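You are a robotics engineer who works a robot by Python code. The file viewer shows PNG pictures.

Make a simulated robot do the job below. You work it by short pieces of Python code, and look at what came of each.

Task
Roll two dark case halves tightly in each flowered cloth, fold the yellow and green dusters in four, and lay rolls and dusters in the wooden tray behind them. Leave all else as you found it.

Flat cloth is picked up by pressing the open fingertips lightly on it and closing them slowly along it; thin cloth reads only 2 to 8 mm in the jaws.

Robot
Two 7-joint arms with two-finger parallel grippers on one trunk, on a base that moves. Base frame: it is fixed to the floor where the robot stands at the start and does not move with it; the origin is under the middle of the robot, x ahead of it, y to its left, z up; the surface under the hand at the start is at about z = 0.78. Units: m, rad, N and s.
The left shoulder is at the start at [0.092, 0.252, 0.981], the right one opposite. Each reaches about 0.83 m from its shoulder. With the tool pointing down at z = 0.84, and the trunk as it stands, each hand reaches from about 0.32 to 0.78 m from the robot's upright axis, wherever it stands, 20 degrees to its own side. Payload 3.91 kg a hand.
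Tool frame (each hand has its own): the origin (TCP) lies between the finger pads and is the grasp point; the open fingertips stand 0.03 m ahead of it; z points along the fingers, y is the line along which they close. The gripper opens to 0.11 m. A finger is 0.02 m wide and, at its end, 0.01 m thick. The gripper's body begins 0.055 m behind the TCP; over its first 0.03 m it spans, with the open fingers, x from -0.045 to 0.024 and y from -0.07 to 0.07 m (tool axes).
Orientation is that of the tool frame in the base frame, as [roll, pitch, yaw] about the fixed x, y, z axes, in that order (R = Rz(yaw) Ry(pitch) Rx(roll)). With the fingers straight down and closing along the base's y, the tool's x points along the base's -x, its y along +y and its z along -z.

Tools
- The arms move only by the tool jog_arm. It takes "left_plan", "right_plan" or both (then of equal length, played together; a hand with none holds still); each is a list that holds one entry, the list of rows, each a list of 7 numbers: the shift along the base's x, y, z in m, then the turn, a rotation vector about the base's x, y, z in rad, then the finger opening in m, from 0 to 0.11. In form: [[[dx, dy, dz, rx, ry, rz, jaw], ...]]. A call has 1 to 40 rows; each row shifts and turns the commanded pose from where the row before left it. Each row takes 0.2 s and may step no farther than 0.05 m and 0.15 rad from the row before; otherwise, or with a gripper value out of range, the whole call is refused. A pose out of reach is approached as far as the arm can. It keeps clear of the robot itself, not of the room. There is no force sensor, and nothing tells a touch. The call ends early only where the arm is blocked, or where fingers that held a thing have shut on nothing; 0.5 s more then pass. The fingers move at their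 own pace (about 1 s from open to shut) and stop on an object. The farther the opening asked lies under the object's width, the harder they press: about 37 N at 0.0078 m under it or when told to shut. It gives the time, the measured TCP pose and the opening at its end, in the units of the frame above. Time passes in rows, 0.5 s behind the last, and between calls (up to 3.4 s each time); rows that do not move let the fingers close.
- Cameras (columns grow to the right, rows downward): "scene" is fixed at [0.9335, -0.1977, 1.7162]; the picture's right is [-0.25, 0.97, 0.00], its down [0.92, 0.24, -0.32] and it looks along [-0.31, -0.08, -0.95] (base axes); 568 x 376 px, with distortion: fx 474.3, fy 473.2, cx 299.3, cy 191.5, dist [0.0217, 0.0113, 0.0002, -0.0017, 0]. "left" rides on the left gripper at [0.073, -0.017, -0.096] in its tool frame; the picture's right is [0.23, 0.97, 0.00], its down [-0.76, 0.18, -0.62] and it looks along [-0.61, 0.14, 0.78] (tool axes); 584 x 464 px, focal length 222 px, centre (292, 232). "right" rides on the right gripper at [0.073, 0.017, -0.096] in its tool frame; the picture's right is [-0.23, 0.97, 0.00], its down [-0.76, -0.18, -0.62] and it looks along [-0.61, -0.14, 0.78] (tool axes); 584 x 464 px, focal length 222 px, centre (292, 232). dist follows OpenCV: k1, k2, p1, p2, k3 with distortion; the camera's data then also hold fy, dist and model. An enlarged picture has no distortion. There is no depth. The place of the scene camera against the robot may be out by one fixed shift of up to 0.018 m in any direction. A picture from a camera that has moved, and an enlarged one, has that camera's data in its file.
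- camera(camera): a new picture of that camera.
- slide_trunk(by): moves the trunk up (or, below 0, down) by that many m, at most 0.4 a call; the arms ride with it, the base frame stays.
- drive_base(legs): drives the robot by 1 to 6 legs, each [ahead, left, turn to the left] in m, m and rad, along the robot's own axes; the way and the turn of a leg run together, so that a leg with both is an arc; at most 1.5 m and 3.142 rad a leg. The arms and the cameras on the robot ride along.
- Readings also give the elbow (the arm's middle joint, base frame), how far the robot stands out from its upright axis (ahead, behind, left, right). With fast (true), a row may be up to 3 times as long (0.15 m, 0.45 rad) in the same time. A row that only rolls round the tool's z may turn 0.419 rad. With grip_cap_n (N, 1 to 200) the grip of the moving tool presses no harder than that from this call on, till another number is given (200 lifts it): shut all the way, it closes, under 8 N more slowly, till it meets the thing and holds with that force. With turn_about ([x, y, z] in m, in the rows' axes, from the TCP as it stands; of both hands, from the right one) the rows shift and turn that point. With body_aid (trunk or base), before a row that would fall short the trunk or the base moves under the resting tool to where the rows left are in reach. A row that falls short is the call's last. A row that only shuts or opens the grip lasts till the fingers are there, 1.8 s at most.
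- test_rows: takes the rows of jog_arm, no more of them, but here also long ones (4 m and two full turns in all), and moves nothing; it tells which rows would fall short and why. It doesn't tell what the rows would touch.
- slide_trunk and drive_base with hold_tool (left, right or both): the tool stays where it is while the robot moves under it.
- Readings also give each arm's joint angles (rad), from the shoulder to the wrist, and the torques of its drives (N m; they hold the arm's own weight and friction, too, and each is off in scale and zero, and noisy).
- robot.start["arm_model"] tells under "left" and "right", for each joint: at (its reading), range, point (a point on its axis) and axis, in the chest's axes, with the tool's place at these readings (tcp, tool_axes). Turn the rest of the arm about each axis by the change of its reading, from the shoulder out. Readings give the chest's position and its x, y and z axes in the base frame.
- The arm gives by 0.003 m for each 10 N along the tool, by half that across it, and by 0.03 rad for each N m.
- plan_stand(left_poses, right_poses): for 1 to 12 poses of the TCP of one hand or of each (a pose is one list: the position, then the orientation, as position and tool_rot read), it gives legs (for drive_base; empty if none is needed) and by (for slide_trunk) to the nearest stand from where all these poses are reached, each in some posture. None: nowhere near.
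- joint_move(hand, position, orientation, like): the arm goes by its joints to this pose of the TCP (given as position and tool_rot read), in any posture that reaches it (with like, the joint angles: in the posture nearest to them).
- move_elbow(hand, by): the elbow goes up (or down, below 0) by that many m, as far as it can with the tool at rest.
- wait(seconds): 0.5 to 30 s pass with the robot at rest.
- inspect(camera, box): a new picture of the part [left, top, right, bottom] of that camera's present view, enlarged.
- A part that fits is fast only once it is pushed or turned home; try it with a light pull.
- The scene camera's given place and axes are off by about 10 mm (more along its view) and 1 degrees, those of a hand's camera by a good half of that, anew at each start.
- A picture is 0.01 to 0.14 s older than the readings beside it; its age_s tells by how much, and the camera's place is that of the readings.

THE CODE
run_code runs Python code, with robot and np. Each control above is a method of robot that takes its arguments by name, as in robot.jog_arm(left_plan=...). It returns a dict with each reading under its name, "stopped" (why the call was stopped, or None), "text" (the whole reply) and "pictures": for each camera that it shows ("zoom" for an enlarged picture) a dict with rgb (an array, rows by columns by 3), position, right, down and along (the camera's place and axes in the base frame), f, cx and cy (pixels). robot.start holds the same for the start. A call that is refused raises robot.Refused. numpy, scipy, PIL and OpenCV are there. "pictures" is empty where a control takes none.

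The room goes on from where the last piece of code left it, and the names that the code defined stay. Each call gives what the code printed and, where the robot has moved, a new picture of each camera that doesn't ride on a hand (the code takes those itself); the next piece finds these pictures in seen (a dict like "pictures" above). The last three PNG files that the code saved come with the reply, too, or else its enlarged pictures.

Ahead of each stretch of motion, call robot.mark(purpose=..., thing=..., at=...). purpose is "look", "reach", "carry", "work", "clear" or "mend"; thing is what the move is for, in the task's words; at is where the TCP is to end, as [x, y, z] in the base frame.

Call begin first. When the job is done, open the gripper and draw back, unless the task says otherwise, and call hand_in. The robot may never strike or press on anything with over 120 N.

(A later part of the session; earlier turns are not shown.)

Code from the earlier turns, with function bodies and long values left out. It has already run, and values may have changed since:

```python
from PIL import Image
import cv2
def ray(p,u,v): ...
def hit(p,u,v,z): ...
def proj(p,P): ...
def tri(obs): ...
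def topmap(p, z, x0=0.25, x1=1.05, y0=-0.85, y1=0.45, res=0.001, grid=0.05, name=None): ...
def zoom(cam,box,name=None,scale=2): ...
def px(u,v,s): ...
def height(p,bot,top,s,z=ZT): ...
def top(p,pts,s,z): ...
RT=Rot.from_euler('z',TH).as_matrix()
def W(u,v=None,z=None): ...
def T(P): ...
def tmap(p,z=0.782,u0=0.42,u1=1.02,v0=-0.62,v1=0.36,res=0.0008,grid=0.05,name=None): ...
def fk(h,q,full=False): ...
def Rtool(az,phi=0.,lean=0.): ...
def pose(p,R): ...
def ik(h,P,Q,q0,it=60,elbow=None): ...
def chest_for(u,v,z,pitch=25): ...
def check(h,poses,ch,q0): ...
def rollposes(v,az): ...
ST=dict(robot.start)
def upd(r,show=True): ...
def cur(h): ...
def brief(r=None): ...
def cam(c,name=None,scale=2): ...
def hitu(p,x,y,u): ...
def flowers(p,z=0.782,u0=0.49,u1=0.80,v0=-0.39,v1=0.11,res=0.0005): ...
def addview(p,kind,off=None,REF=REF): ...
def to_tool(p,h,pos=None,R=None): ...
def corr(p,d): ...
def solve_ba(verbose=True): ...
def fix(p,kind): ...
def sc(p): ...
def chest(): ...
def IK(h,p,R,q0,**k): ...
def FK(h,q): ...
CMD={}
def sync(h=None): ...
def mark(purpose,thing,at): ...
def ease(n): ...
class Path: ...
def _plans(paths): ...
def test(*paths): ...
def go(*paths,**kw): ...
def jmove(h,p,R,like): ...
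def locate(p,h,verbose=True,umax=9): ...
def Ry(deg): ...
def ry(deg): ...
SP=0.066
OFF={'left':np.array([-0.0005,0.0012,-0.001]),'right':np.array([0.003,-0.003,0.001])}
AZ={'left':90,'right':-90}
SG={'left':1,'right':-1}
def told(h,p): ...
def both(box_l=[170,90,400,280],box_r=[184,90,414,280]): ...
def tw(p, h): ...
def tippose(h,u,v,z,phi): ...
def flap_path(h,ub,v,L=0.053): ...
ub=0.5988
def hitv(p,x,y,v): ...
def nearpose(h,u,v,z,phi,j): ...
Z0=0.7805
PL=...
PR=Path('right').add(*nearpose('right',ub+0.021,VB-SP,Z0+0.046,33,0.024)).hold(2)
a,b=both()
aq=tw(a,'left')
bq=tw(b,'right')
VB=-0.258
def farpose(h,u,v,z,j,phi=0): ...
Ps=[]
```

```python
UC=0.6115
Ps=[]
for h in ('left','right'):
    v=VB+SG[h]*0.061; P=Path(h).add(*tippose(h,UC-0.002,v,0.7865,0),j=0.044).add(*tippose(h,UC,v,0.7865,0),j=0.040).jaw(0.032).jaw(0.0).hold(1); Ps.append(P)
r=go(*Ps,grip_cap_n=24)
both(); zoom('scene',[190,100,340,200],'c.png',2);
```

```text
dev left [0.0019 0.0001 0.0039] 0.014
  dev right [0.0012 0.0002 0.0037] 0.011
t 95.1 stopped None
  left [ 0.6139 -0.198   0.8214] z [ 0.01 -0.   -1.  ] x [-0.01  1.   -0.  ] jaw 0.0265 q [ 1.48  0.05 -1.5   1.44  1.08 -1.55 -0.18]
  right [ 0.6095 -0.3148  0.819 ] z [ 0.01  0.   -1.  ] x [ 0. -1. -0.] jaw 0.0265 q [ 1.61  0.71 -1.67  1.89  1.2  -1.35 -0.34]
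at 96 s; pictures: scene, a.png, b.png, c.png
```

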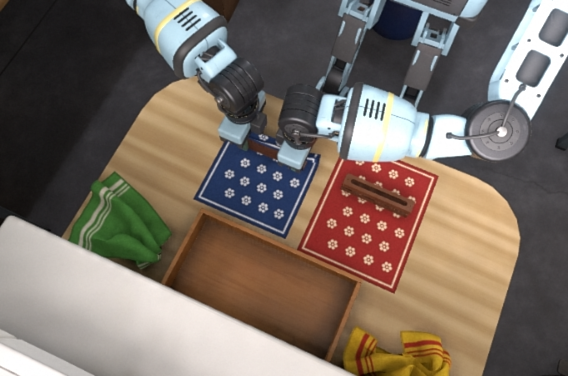

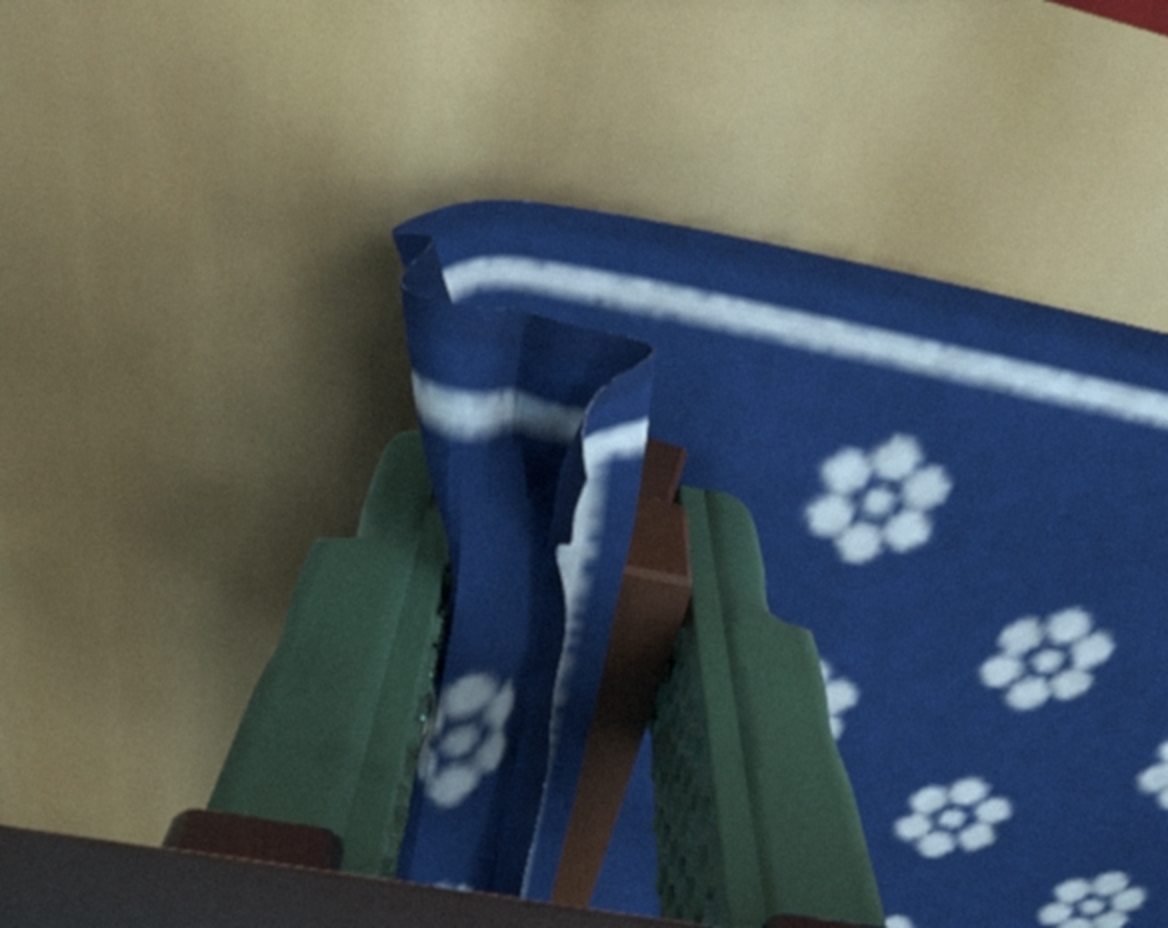

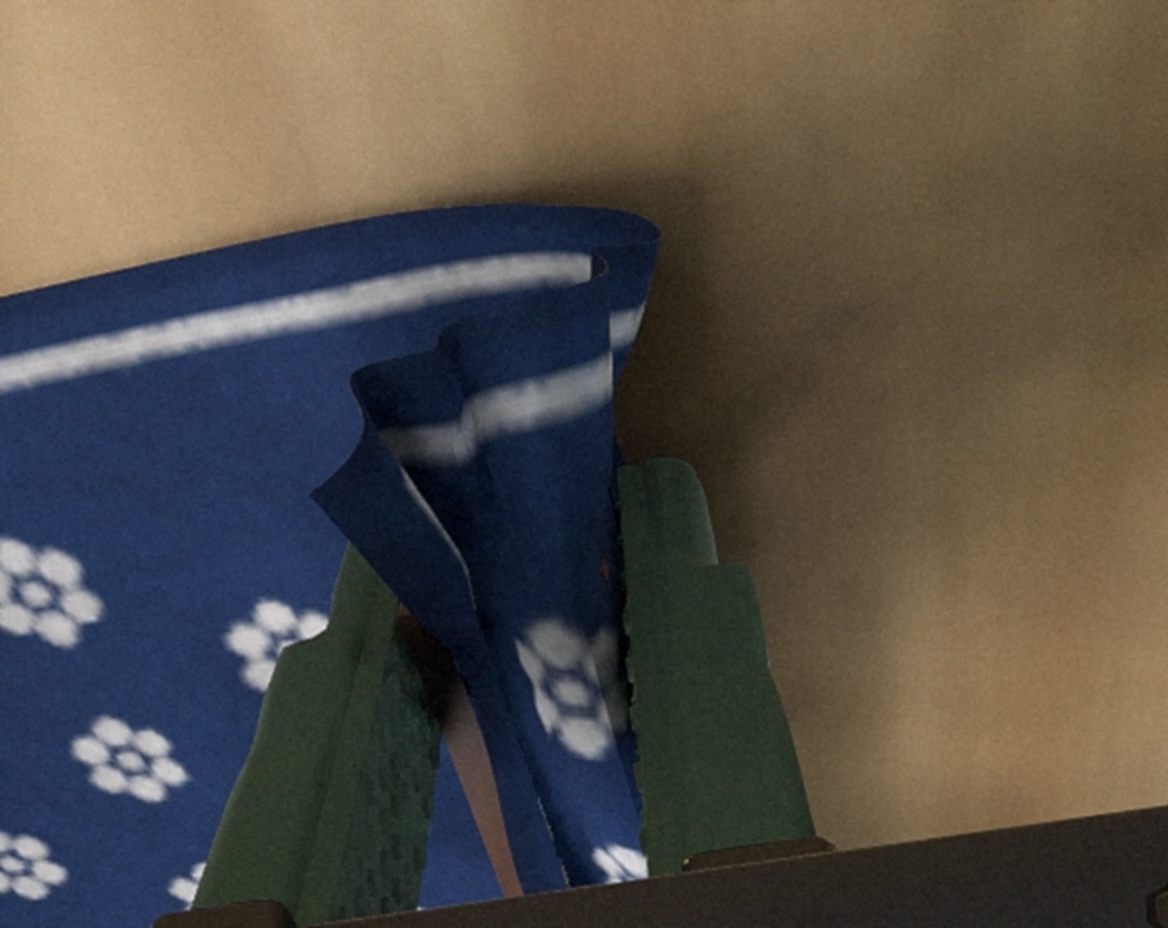

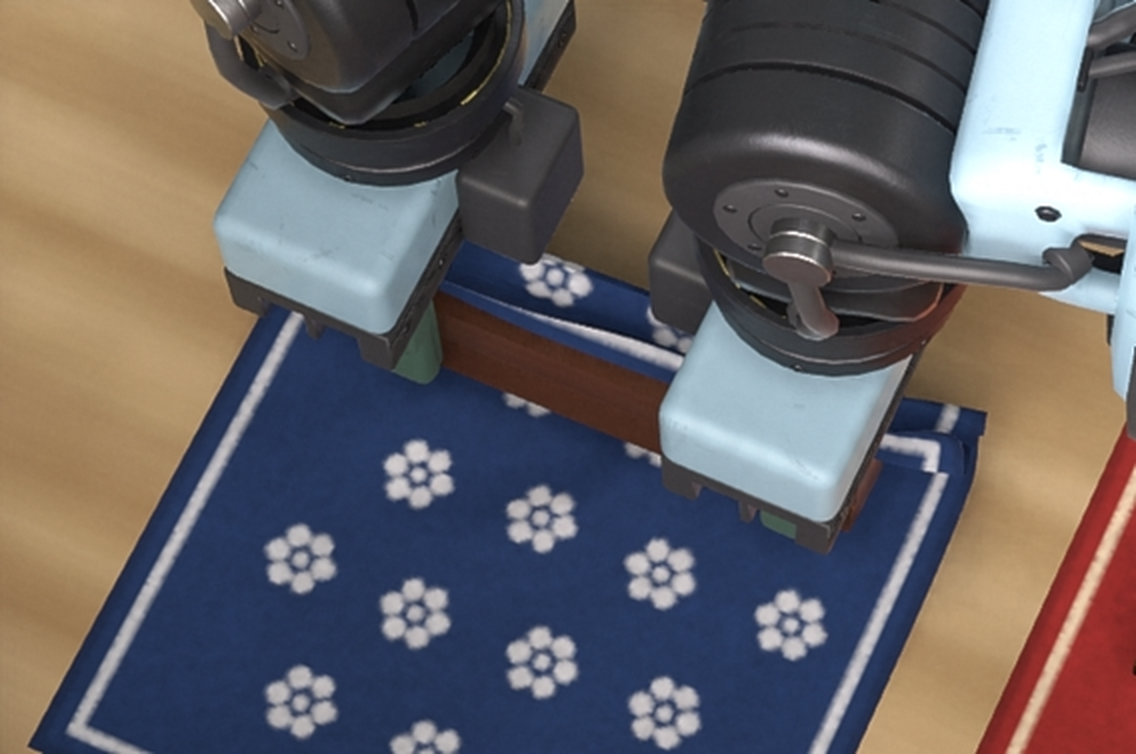

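```python
a,b=both(); aq=tw(a,'left'); bq=tw(b,'right')
for v in (-0.1835,-0.1852,-0.187):
    print(v,[hitv(aq,*px(*q,2),v) for q in [(691,581),(683,507),(685,450)]])
for h in CMD: print(cur(h)[0]+OFF[h],ST[h+'_joint torques'])
zoom('left',[270,150,340,230],'a.png',2); zoom('scene',[255,130,315,180],'c.png',2);
```

```text
-0.1835 [array([ 0.6256, -0.1835,  0.8184]), array([ 0.6259, -0.1835,  0.8021]), array([ 0.6272, -0.1835,  0.7865])]
-0.1852 [array([ 0.6263, -0.1852,  0.8157]), array([ 0.6266, -0.1852,  0.7989]), array([ 0.628 , -0.1852,  0.7828])]
-0.187 [array([ 0.627 , -0.187 ,  0.8127]), array([ 0.6273, -0.187 ,  0.7955]), array([ 0.6288, -0.187 ,  0.779 ])]
[ 0.6134 -0.1969  0.8204] [10.96, -3.45, 5.84, 3.94, 0.96, -0.31, 0.04]
[ 0.6127 -0.3188  0.8202] [12.6, 0.63, 6.63, 1.54, 0.29, -0.02, 0.12]
at 100 s; pictures: b.png, a.png, c.png
```

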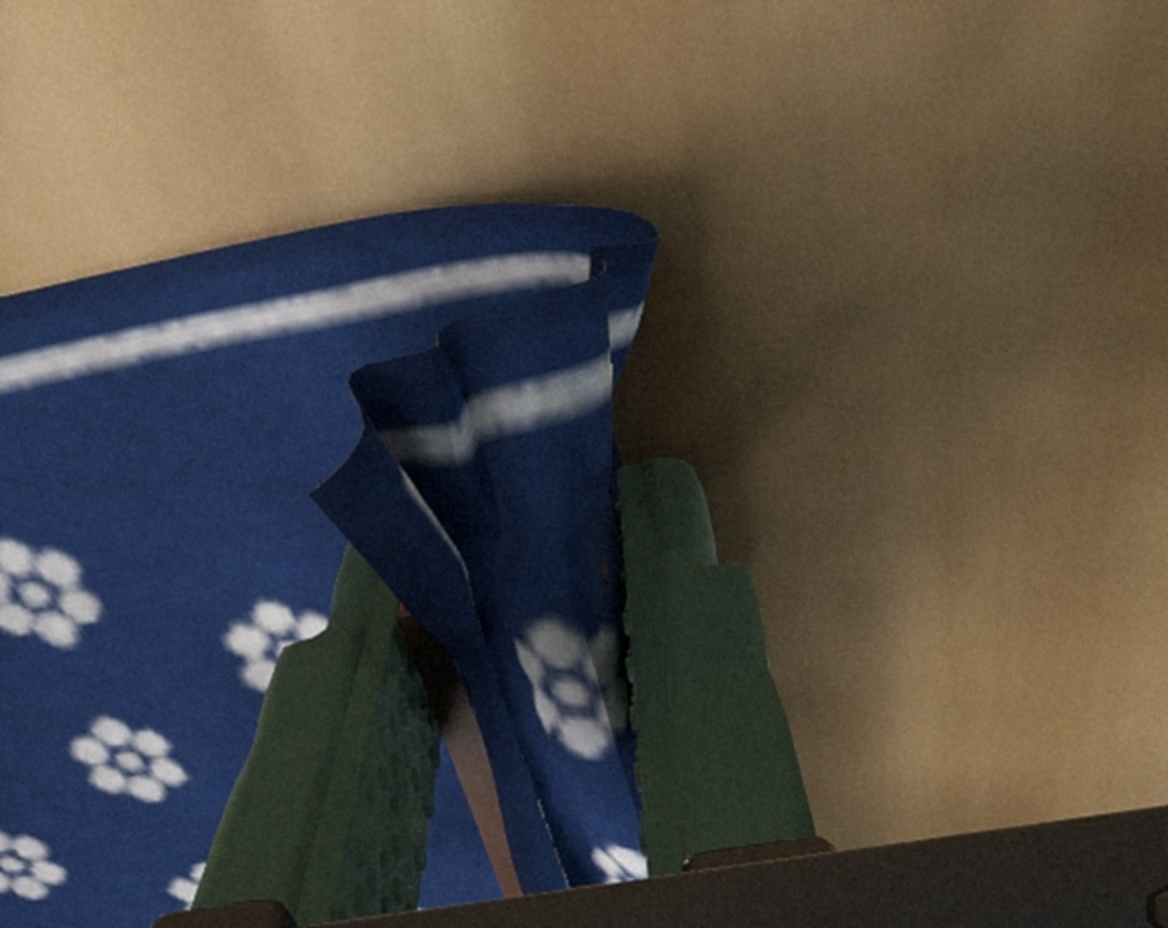

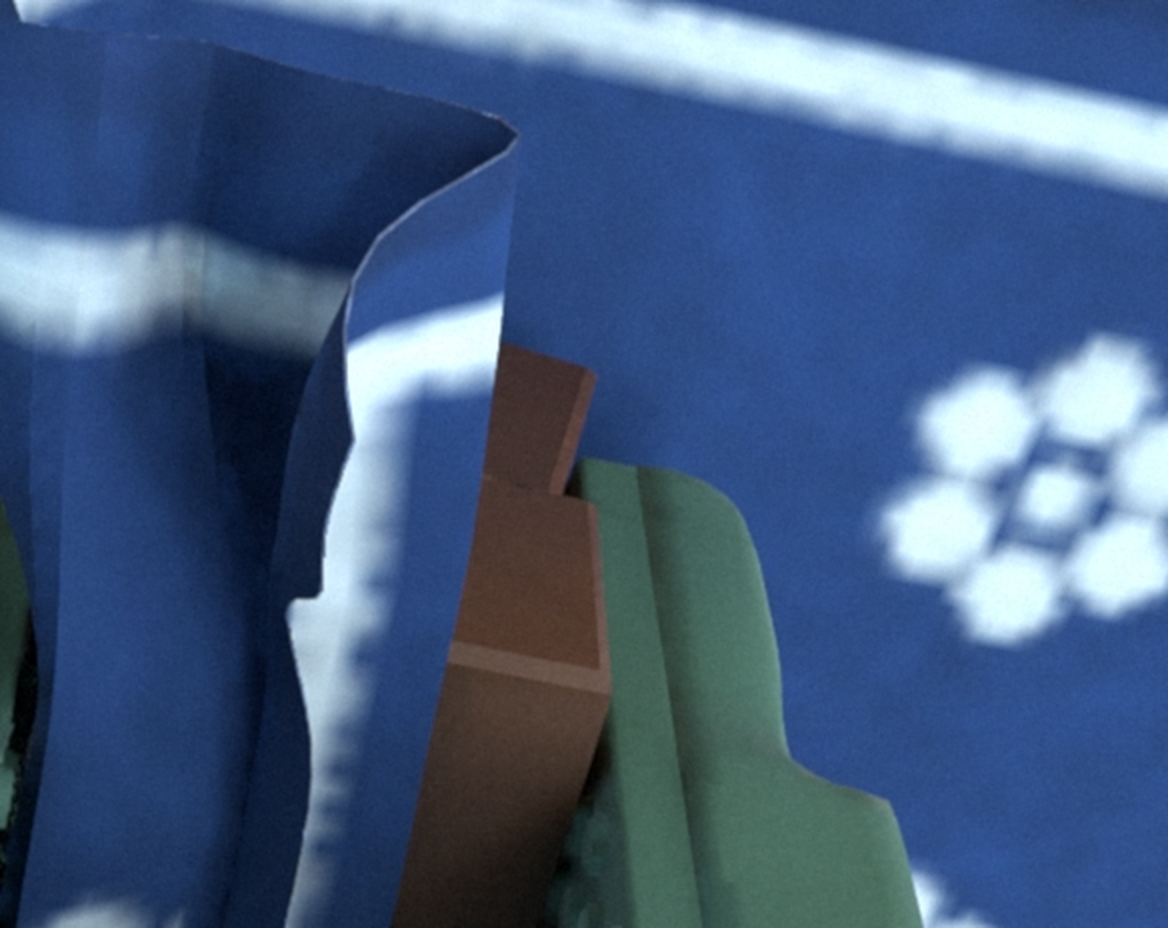

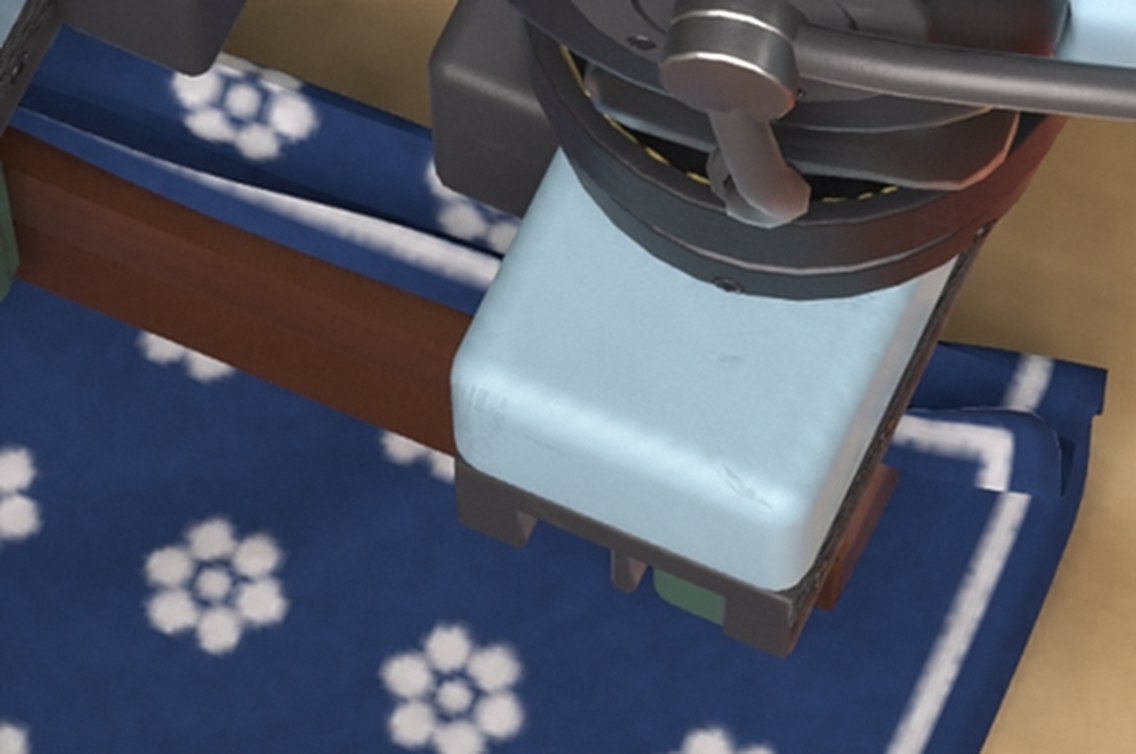

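```python
UC=0.6128
mark('mend','blue flowered cloth',[UC,VB-0.06,0.8145])
Ps=[]
for h in ('left','right'):
    v=VB+SG[h]*0.061; P=Path(h).add(*tippose(h,UC,v,0.7875,0),j=0.037).hold(1).add(*tippose(h,UC,v,0.7842,0)).hold(1).jaw(0.031).jaw(0.0).hold(1); Ps.append(P)
r=go(*Ps,grip_cap_n=20)
zoom('left',[240,120,360,250],'a.png',2); zoom('right',[224,120,344,250],'b.png',2); zoom('scene',[190,100,340,200],'c.png',2);
```

```text
t 106.9 stopped None
  left [ 0.6136 -0.198   0.8159] z [ 0.01 -0.   -1.  ] x [-0.  1. -0.] jaw 0.026 q [ 1.48  0.05 -1.5   1.44  1.08 -1.54 -0.19]
  right [ 0.6091 -0.315   0.8144] z [ 0.01  0.01 -1.  ] x [ 0. -1. -0.] jaw 0.026 q [ 1.6   0.71 -1.68  1.88  1.2  -1.34 -0.34]
at 108 s; pictures: scene, a.png, b.png, c.png
```

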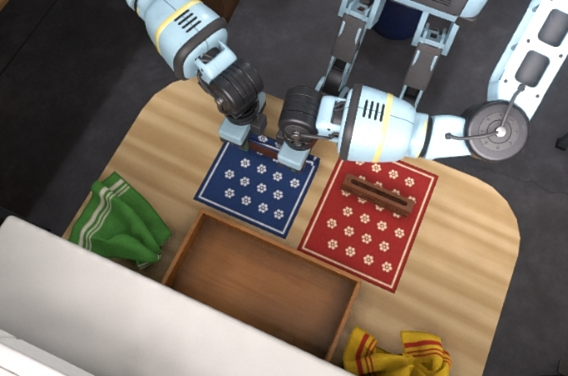

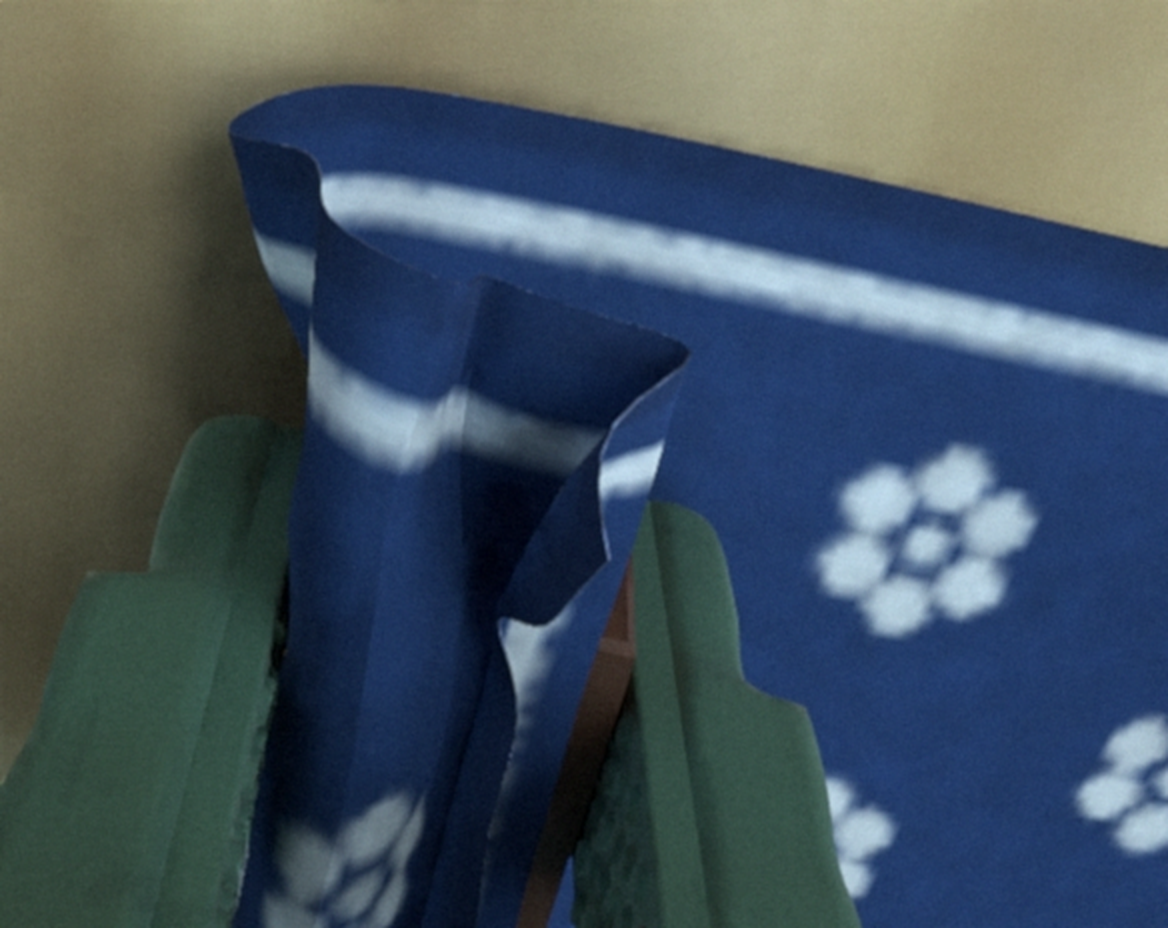

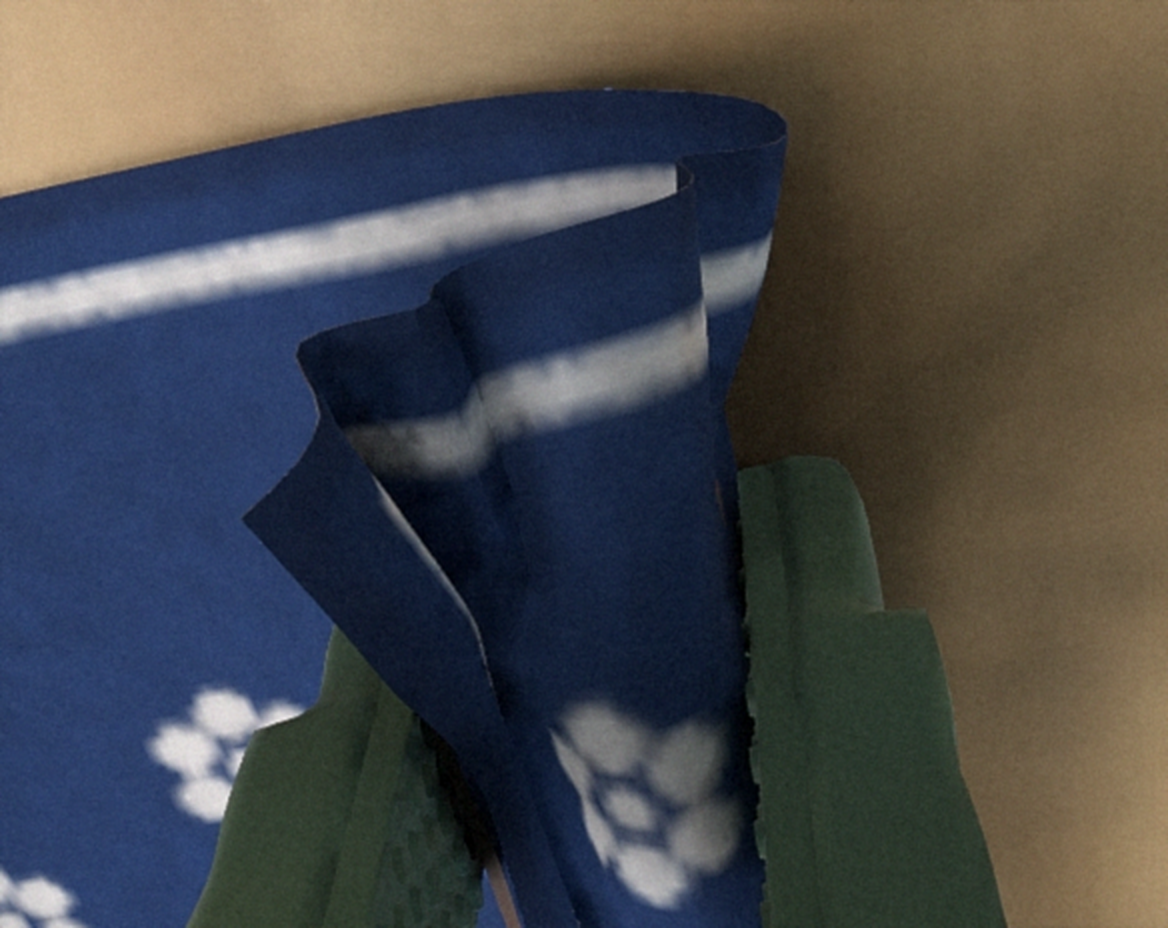

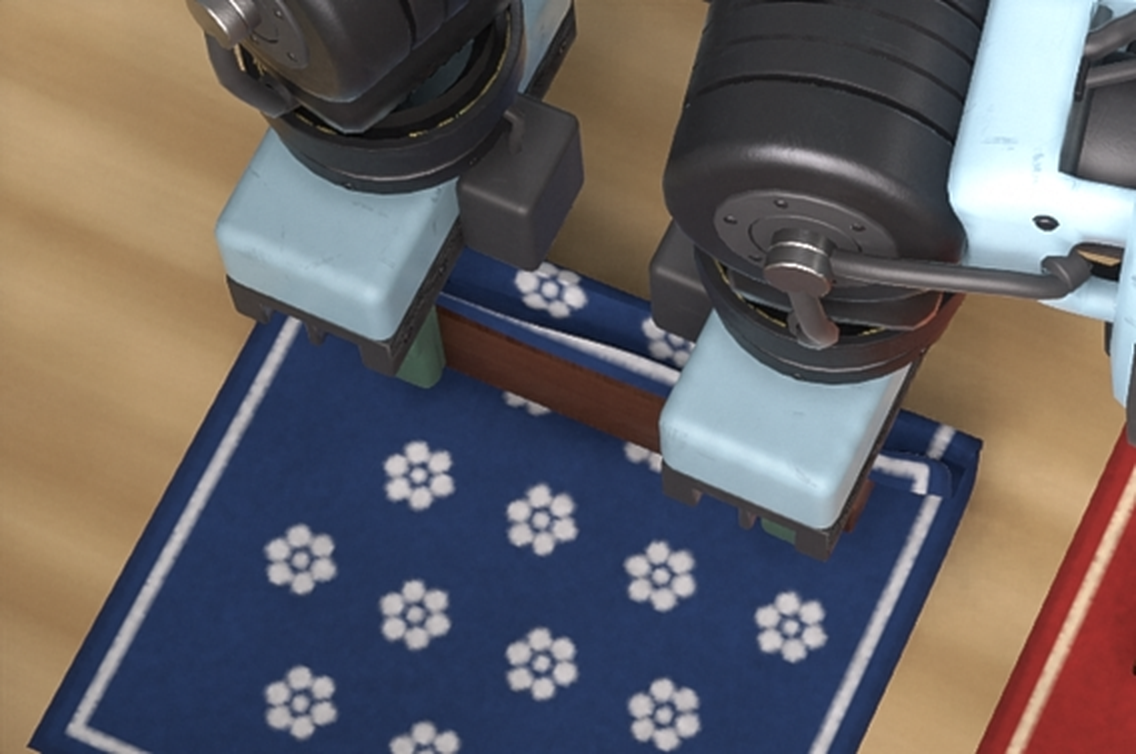

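```python
def off_at(h,phi):
    o=OFF[h].copy()
    if h=='left' and phi<0: o[0]+=0.0015*phi/50
    return o
def cpose(h,c,v,phi,d,s=0.0):
    """roll centre c=(u,z) true; TCP d behind the centre along the tool, s across (toward the far finger)"""
    p=np.array([c[0],v,c[1]])+ry(phi)@np.array([s,0,d]); return p-off_at(h,phi),Rtool(AZ[h],phi)
HC=(0.600,0.8150)
mark('work','blue flowered cloth',[0.612,VB-0.061,0.827])
PL=Path('left').jaw(0.05).to(CMD['left'][0]+[-0.003,0.002,0.048],n=3,j=0.058)
PR=Path('right').hold(4)
for f in ease(8):
    c=(0.6128+(HC[0]-0.6128)*f**1.5,0.7985+(HC[1]-0.7985)*np.sin(f*np.pi/2))
    PR.add(*cpose('right',c,VB-0.061,45*f,0.0163))
pb,Rb=cpose('left',HC,VB+0.047,-45,0.021+0.034,0.004)
PL.to(pb,Rb,0.058,via=[PL.p+[-0.015,0.004,0.004]],n=8)
PL.to(cpose('left',HC,VB+0.047,-45,0.021,0.004)[0],n=3).hold(1)
test(PL,PR); 
```

```text
left rows 16 max step 0.02 0.123
right rows 16 max step 0.003 0.123
every row is in reach
at 108 s; pictures: scene
```

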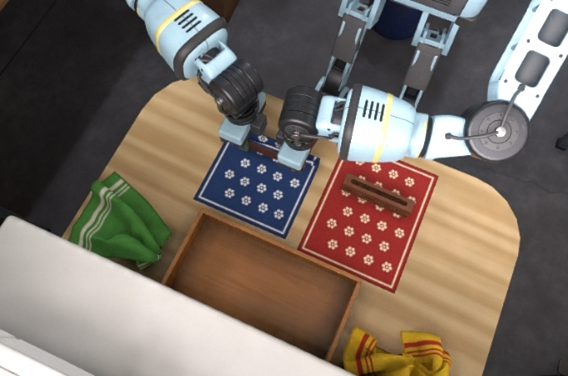

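```python
PL.pts=PL.pts[:12]; PR.pts=PR.pts[:12]
r=go(PL,PR)
zoom('left',[170,90,400,280],'a.png',2); zoom('right',[184,90,414,280],'b.png',2); zoom('scene',[190,100,340,200],'c.png',2);
```

```text
t 113.7 stopped None
  left [ 0.5663 -0.2122  0.8581] z [ 0.71 -0.   -0.71] x [ 0.  1. -0.] jaw 0.0591 q [ 1.55 -0.02 -1.85  1.88  0.37 -1.78  0.39]
  right [ 0.6084 -0.3147  0.8262] z [-0.7   0.   -0.71] x [-0. -1.  0.] jaw 0.0258 q [ 1.57  0.43 -1.6   1.19  1.86 -1.83 -0.78]
at 114 s; pictures: scene, a.png, b.png, c.png
```

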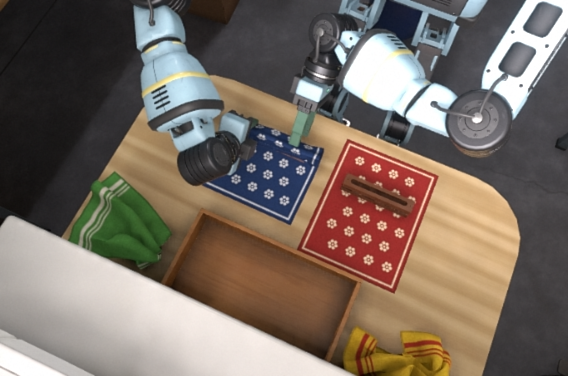

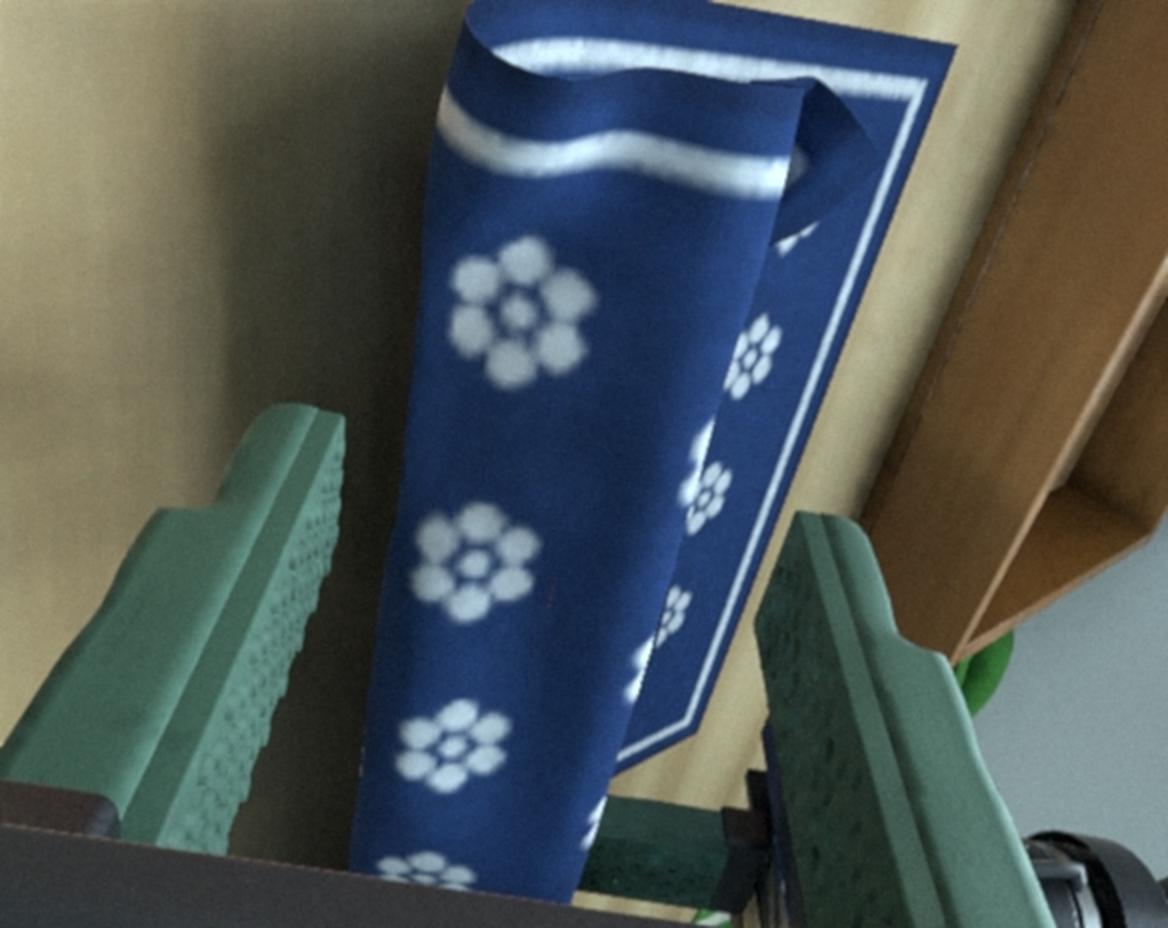

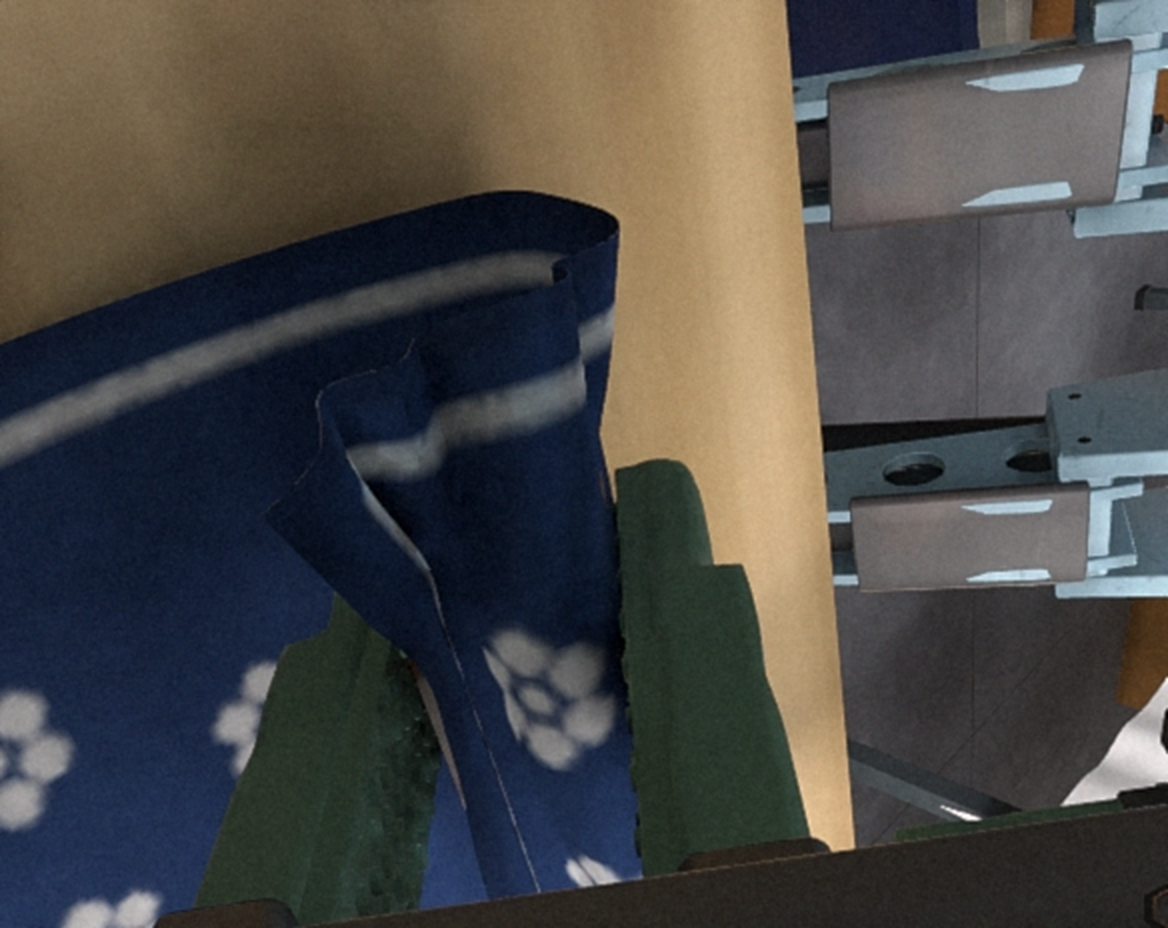

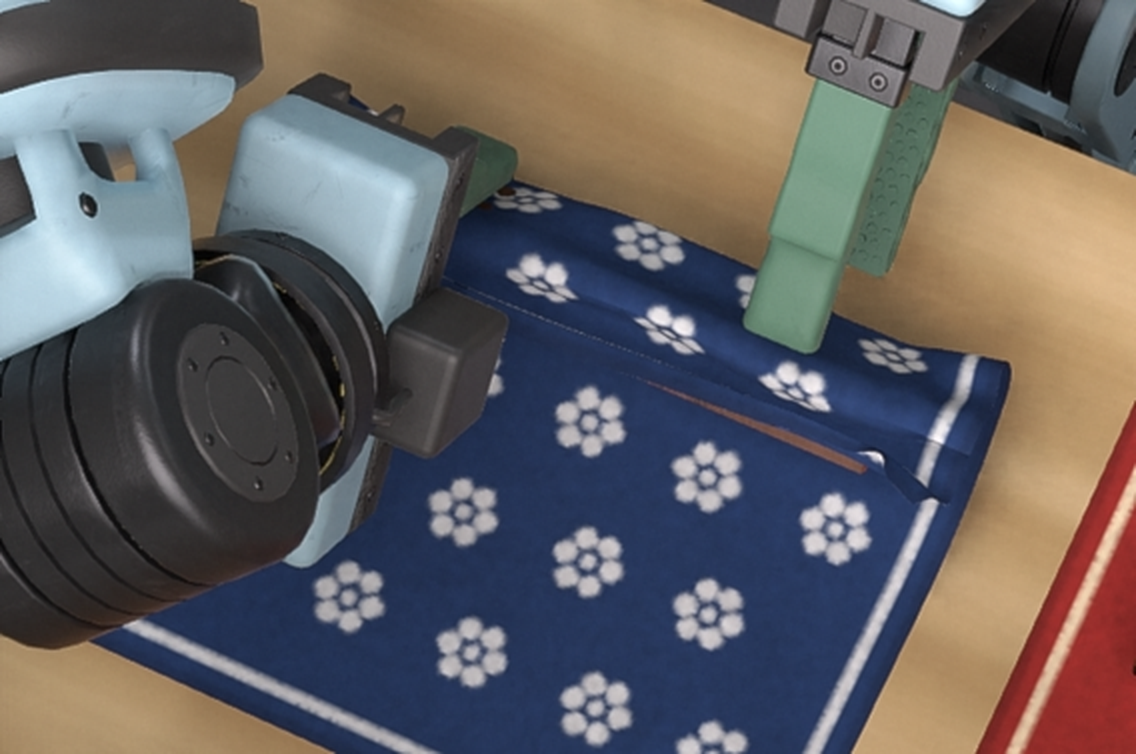

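```python
def overlay(p,c,ang,vb,name,hw=(0.0123,0.0168),scale=2):
    im=np.ascontiguousarray(np.array(Image.fromarray(p['rgb']).resize((p['rgb'].shape[1]*scale,p['rgb'].shape[0]*scale),Image.LANCZOS)))
    cs=[np.array([c[0],0,c[1]])+ry(ang)@np.array([sx*hw[0],0,sz*hw[1]]) for sx,sz in((1,1),(1,-1),(-1,-1),(-1,1))]
    def P2(X): return tuple(int(round(x)) for x in (proj(p,W(X))+.5)*scale-.5)
    for i in range(4):
        cv2.line(im,P2(cs[i]+[0,vb-0.0727,0]),P2(cs[i]+[0,vb+0.0727,0]),(255,255,0),1)
        for s in(-1,1): cv2.line(im,P2(cs[i]+[0,vb+s*0.0727,0]),P2(cs[i-1]+[0,vb+s*0.0727,0]),(0,255,0),1)
    Image.fromarray(im).save(name)
def twp(p,h,phi):
    q=dict(fix(p,h)); q['position']=q['position']+W(off_at(h,phi)); return q
a=zoom('left',[170,90,400,280]); overlay(twp(a,'left',-45),HC,45,VB,'a.png')
s=zoom('scene',[225,115,335,185]); overlay(sc(s),HC,45,VB,'c.png')
```

```text
at 114 s; pictures: a.png, c.png
```

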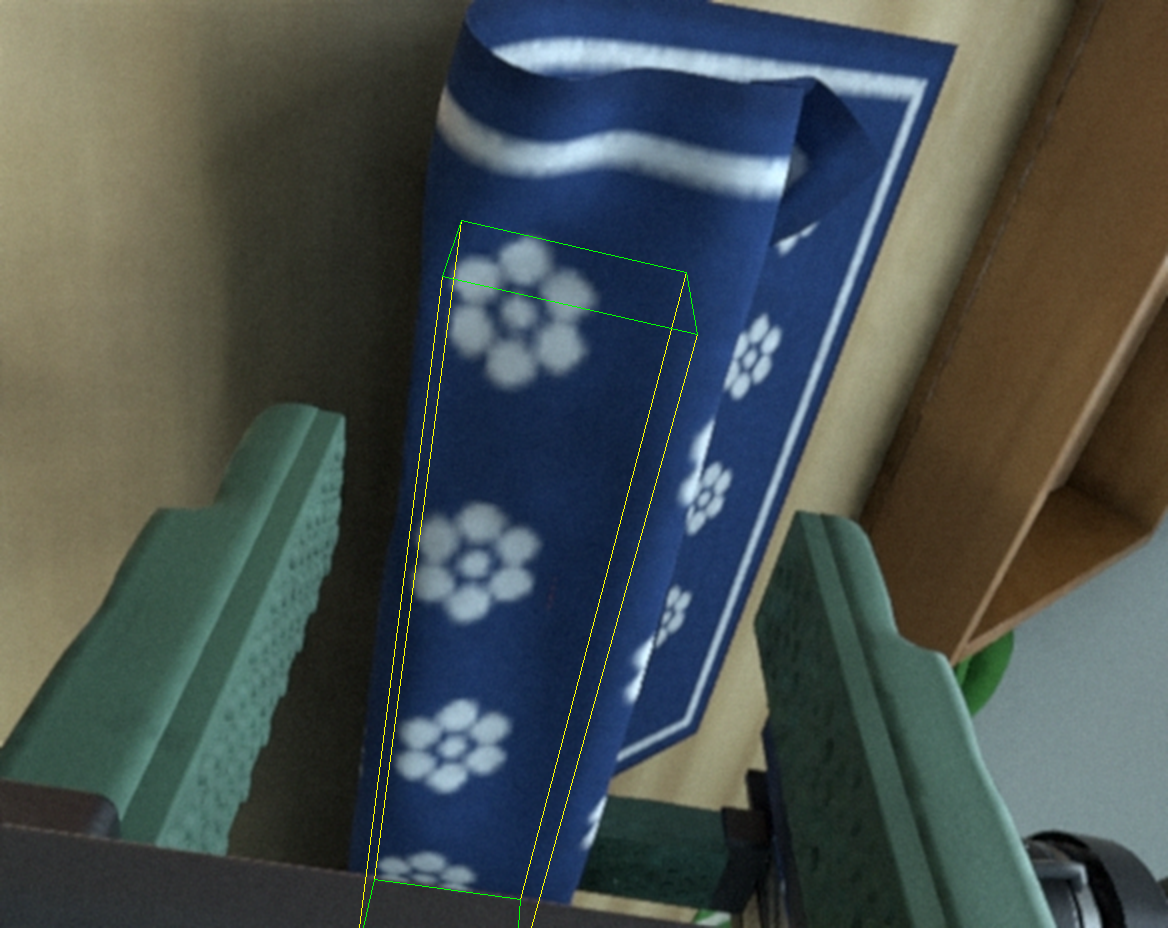

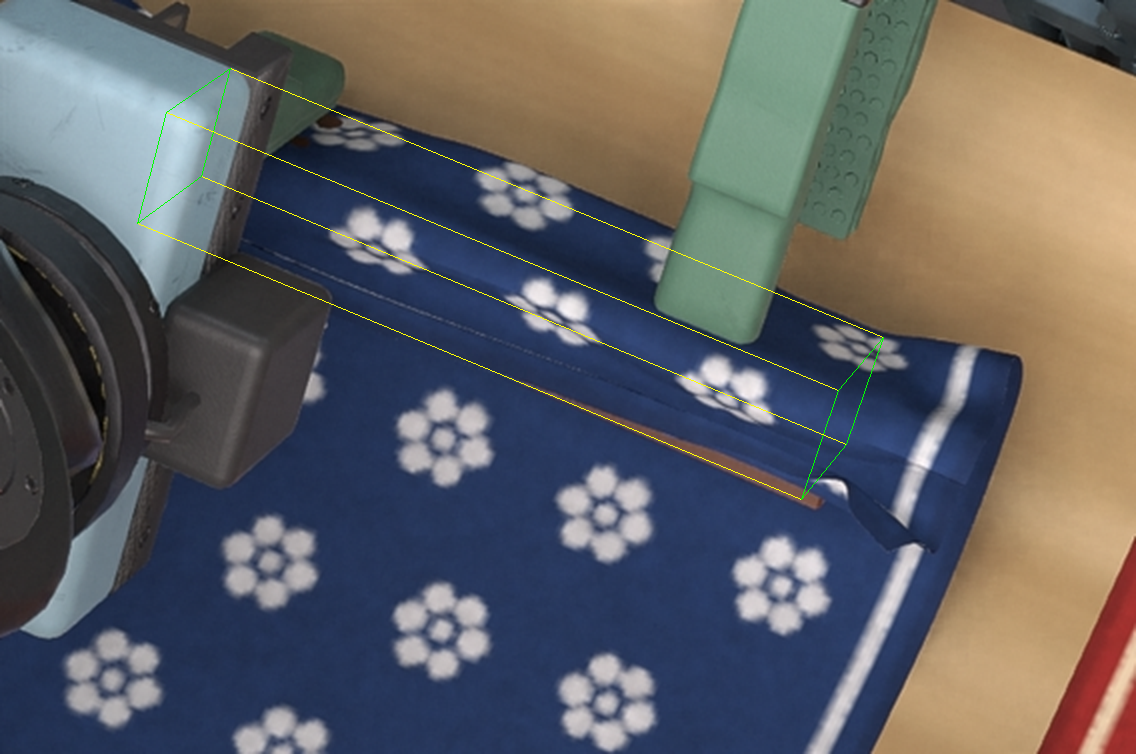

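```python
VB=-0.256
VO=0.046
mark('work','blue flowered cloth',[0.585,VB+VO,0.83])
PL=Path('left').to(cpose('left',HC,VB+VO,-45,0.021,0.004)[0],n=3).hold(1)
PL.add(*cpose('left',HC,VB+VO,-45,0.021,0.0005),j=0.050).hold(1).jaw(0.043).jaw(0.0).hold(1)
r=go(PL,grip_cap_n=20)
print(cur('right')[0]-CMD['right'][0],cur('left')[0]-CMD['left'][0])
zoom('left',[170,90,400,280],'a.png',2); zoom('right',[184,90,414,280],'b.png',2); zoom('scene',[190,100,340,200],'c.png',2);
```

```text
dev left [ 0.0001  0.0019 -0.0004] 0.013
t 116.5 stopped None
  left [ 0.5874 -0.2092  0.8308] z [ 0.71  0.01 -0.7 ] x [-0.01  1.    0.01] jaw 0.0363 q [ 1.52 -0.01 -1.88  1.79  0.34 -1.69  0.37]
  right [ 0.6086 -0.3172  0.8256] z [-0.71 -0.   -0.71] x [-0.01 -1.    0.01] jaw 0.0258 q [ 1.57  0.43 -1.6   1.18  1.86 -1.83 -0.78]
[ 0.0003 -0.0022  0.0003] [ 0.0001  0.0019 -0.0004]
at 118 s; pictures: scene, a.png, b.png, c.png
```

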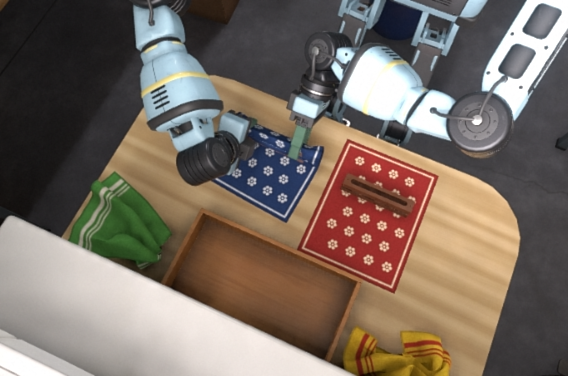

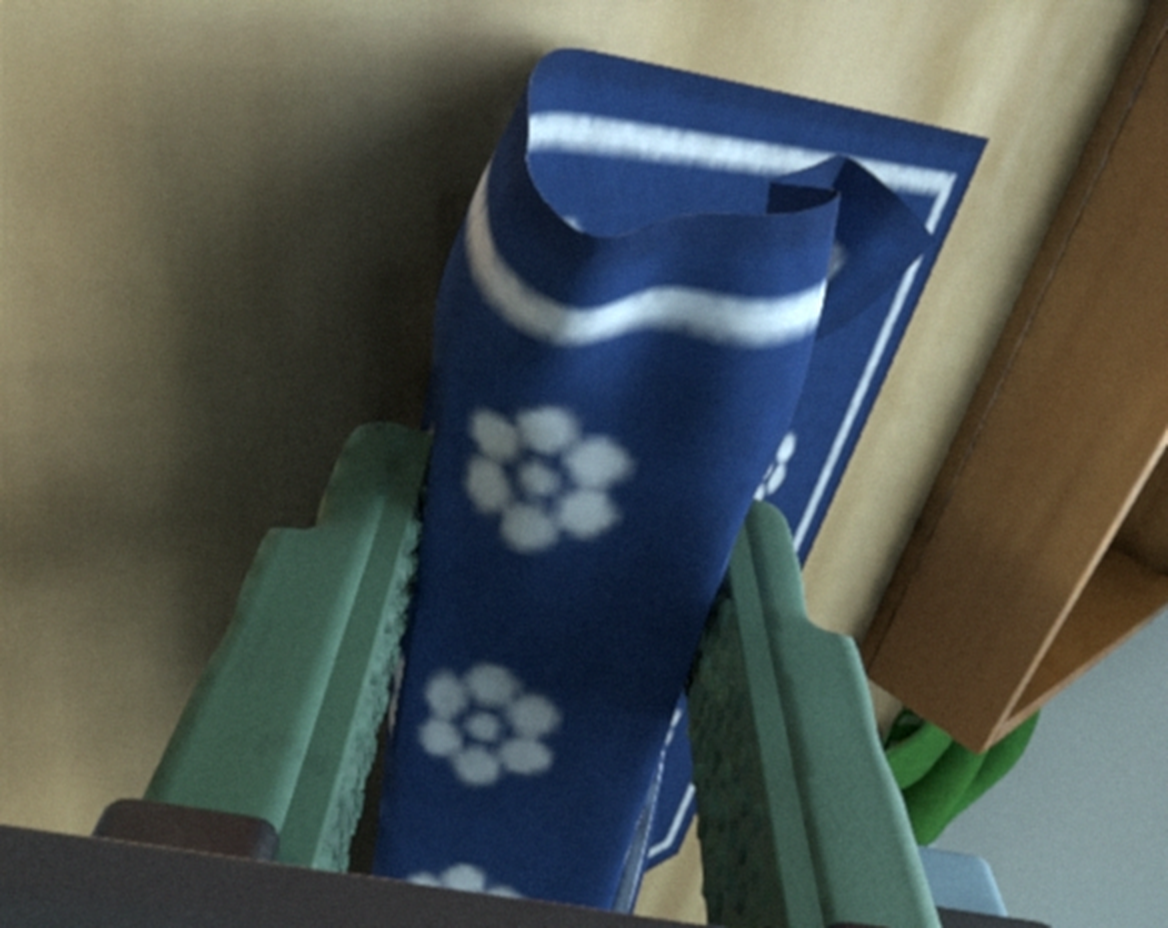

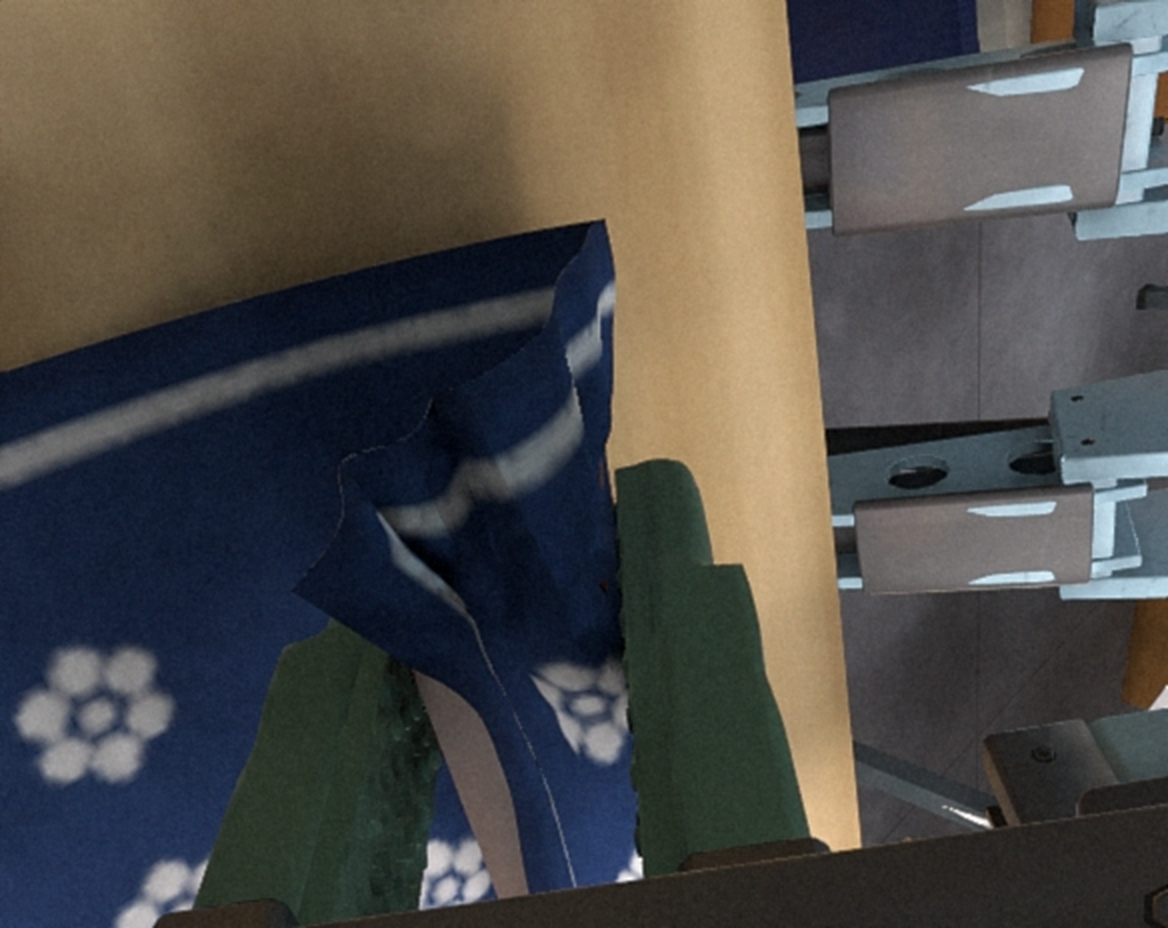

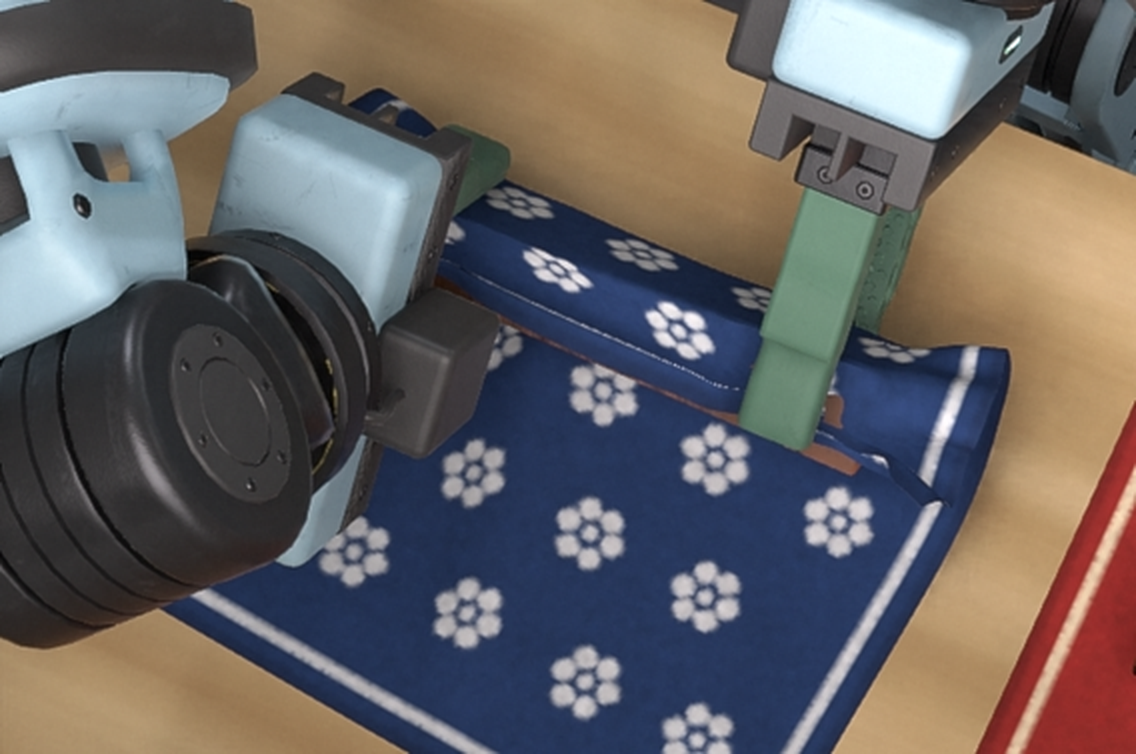

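```python
s=zoom('scene',[245,125,325,180],'c.png',2); overlay(sc(s),HC,45,VB,'b.png')
zoom('right',[240,110,350,270],'a.png',2);
```

```text
at 122 s; pictures: c.png, b.png, a.png
```

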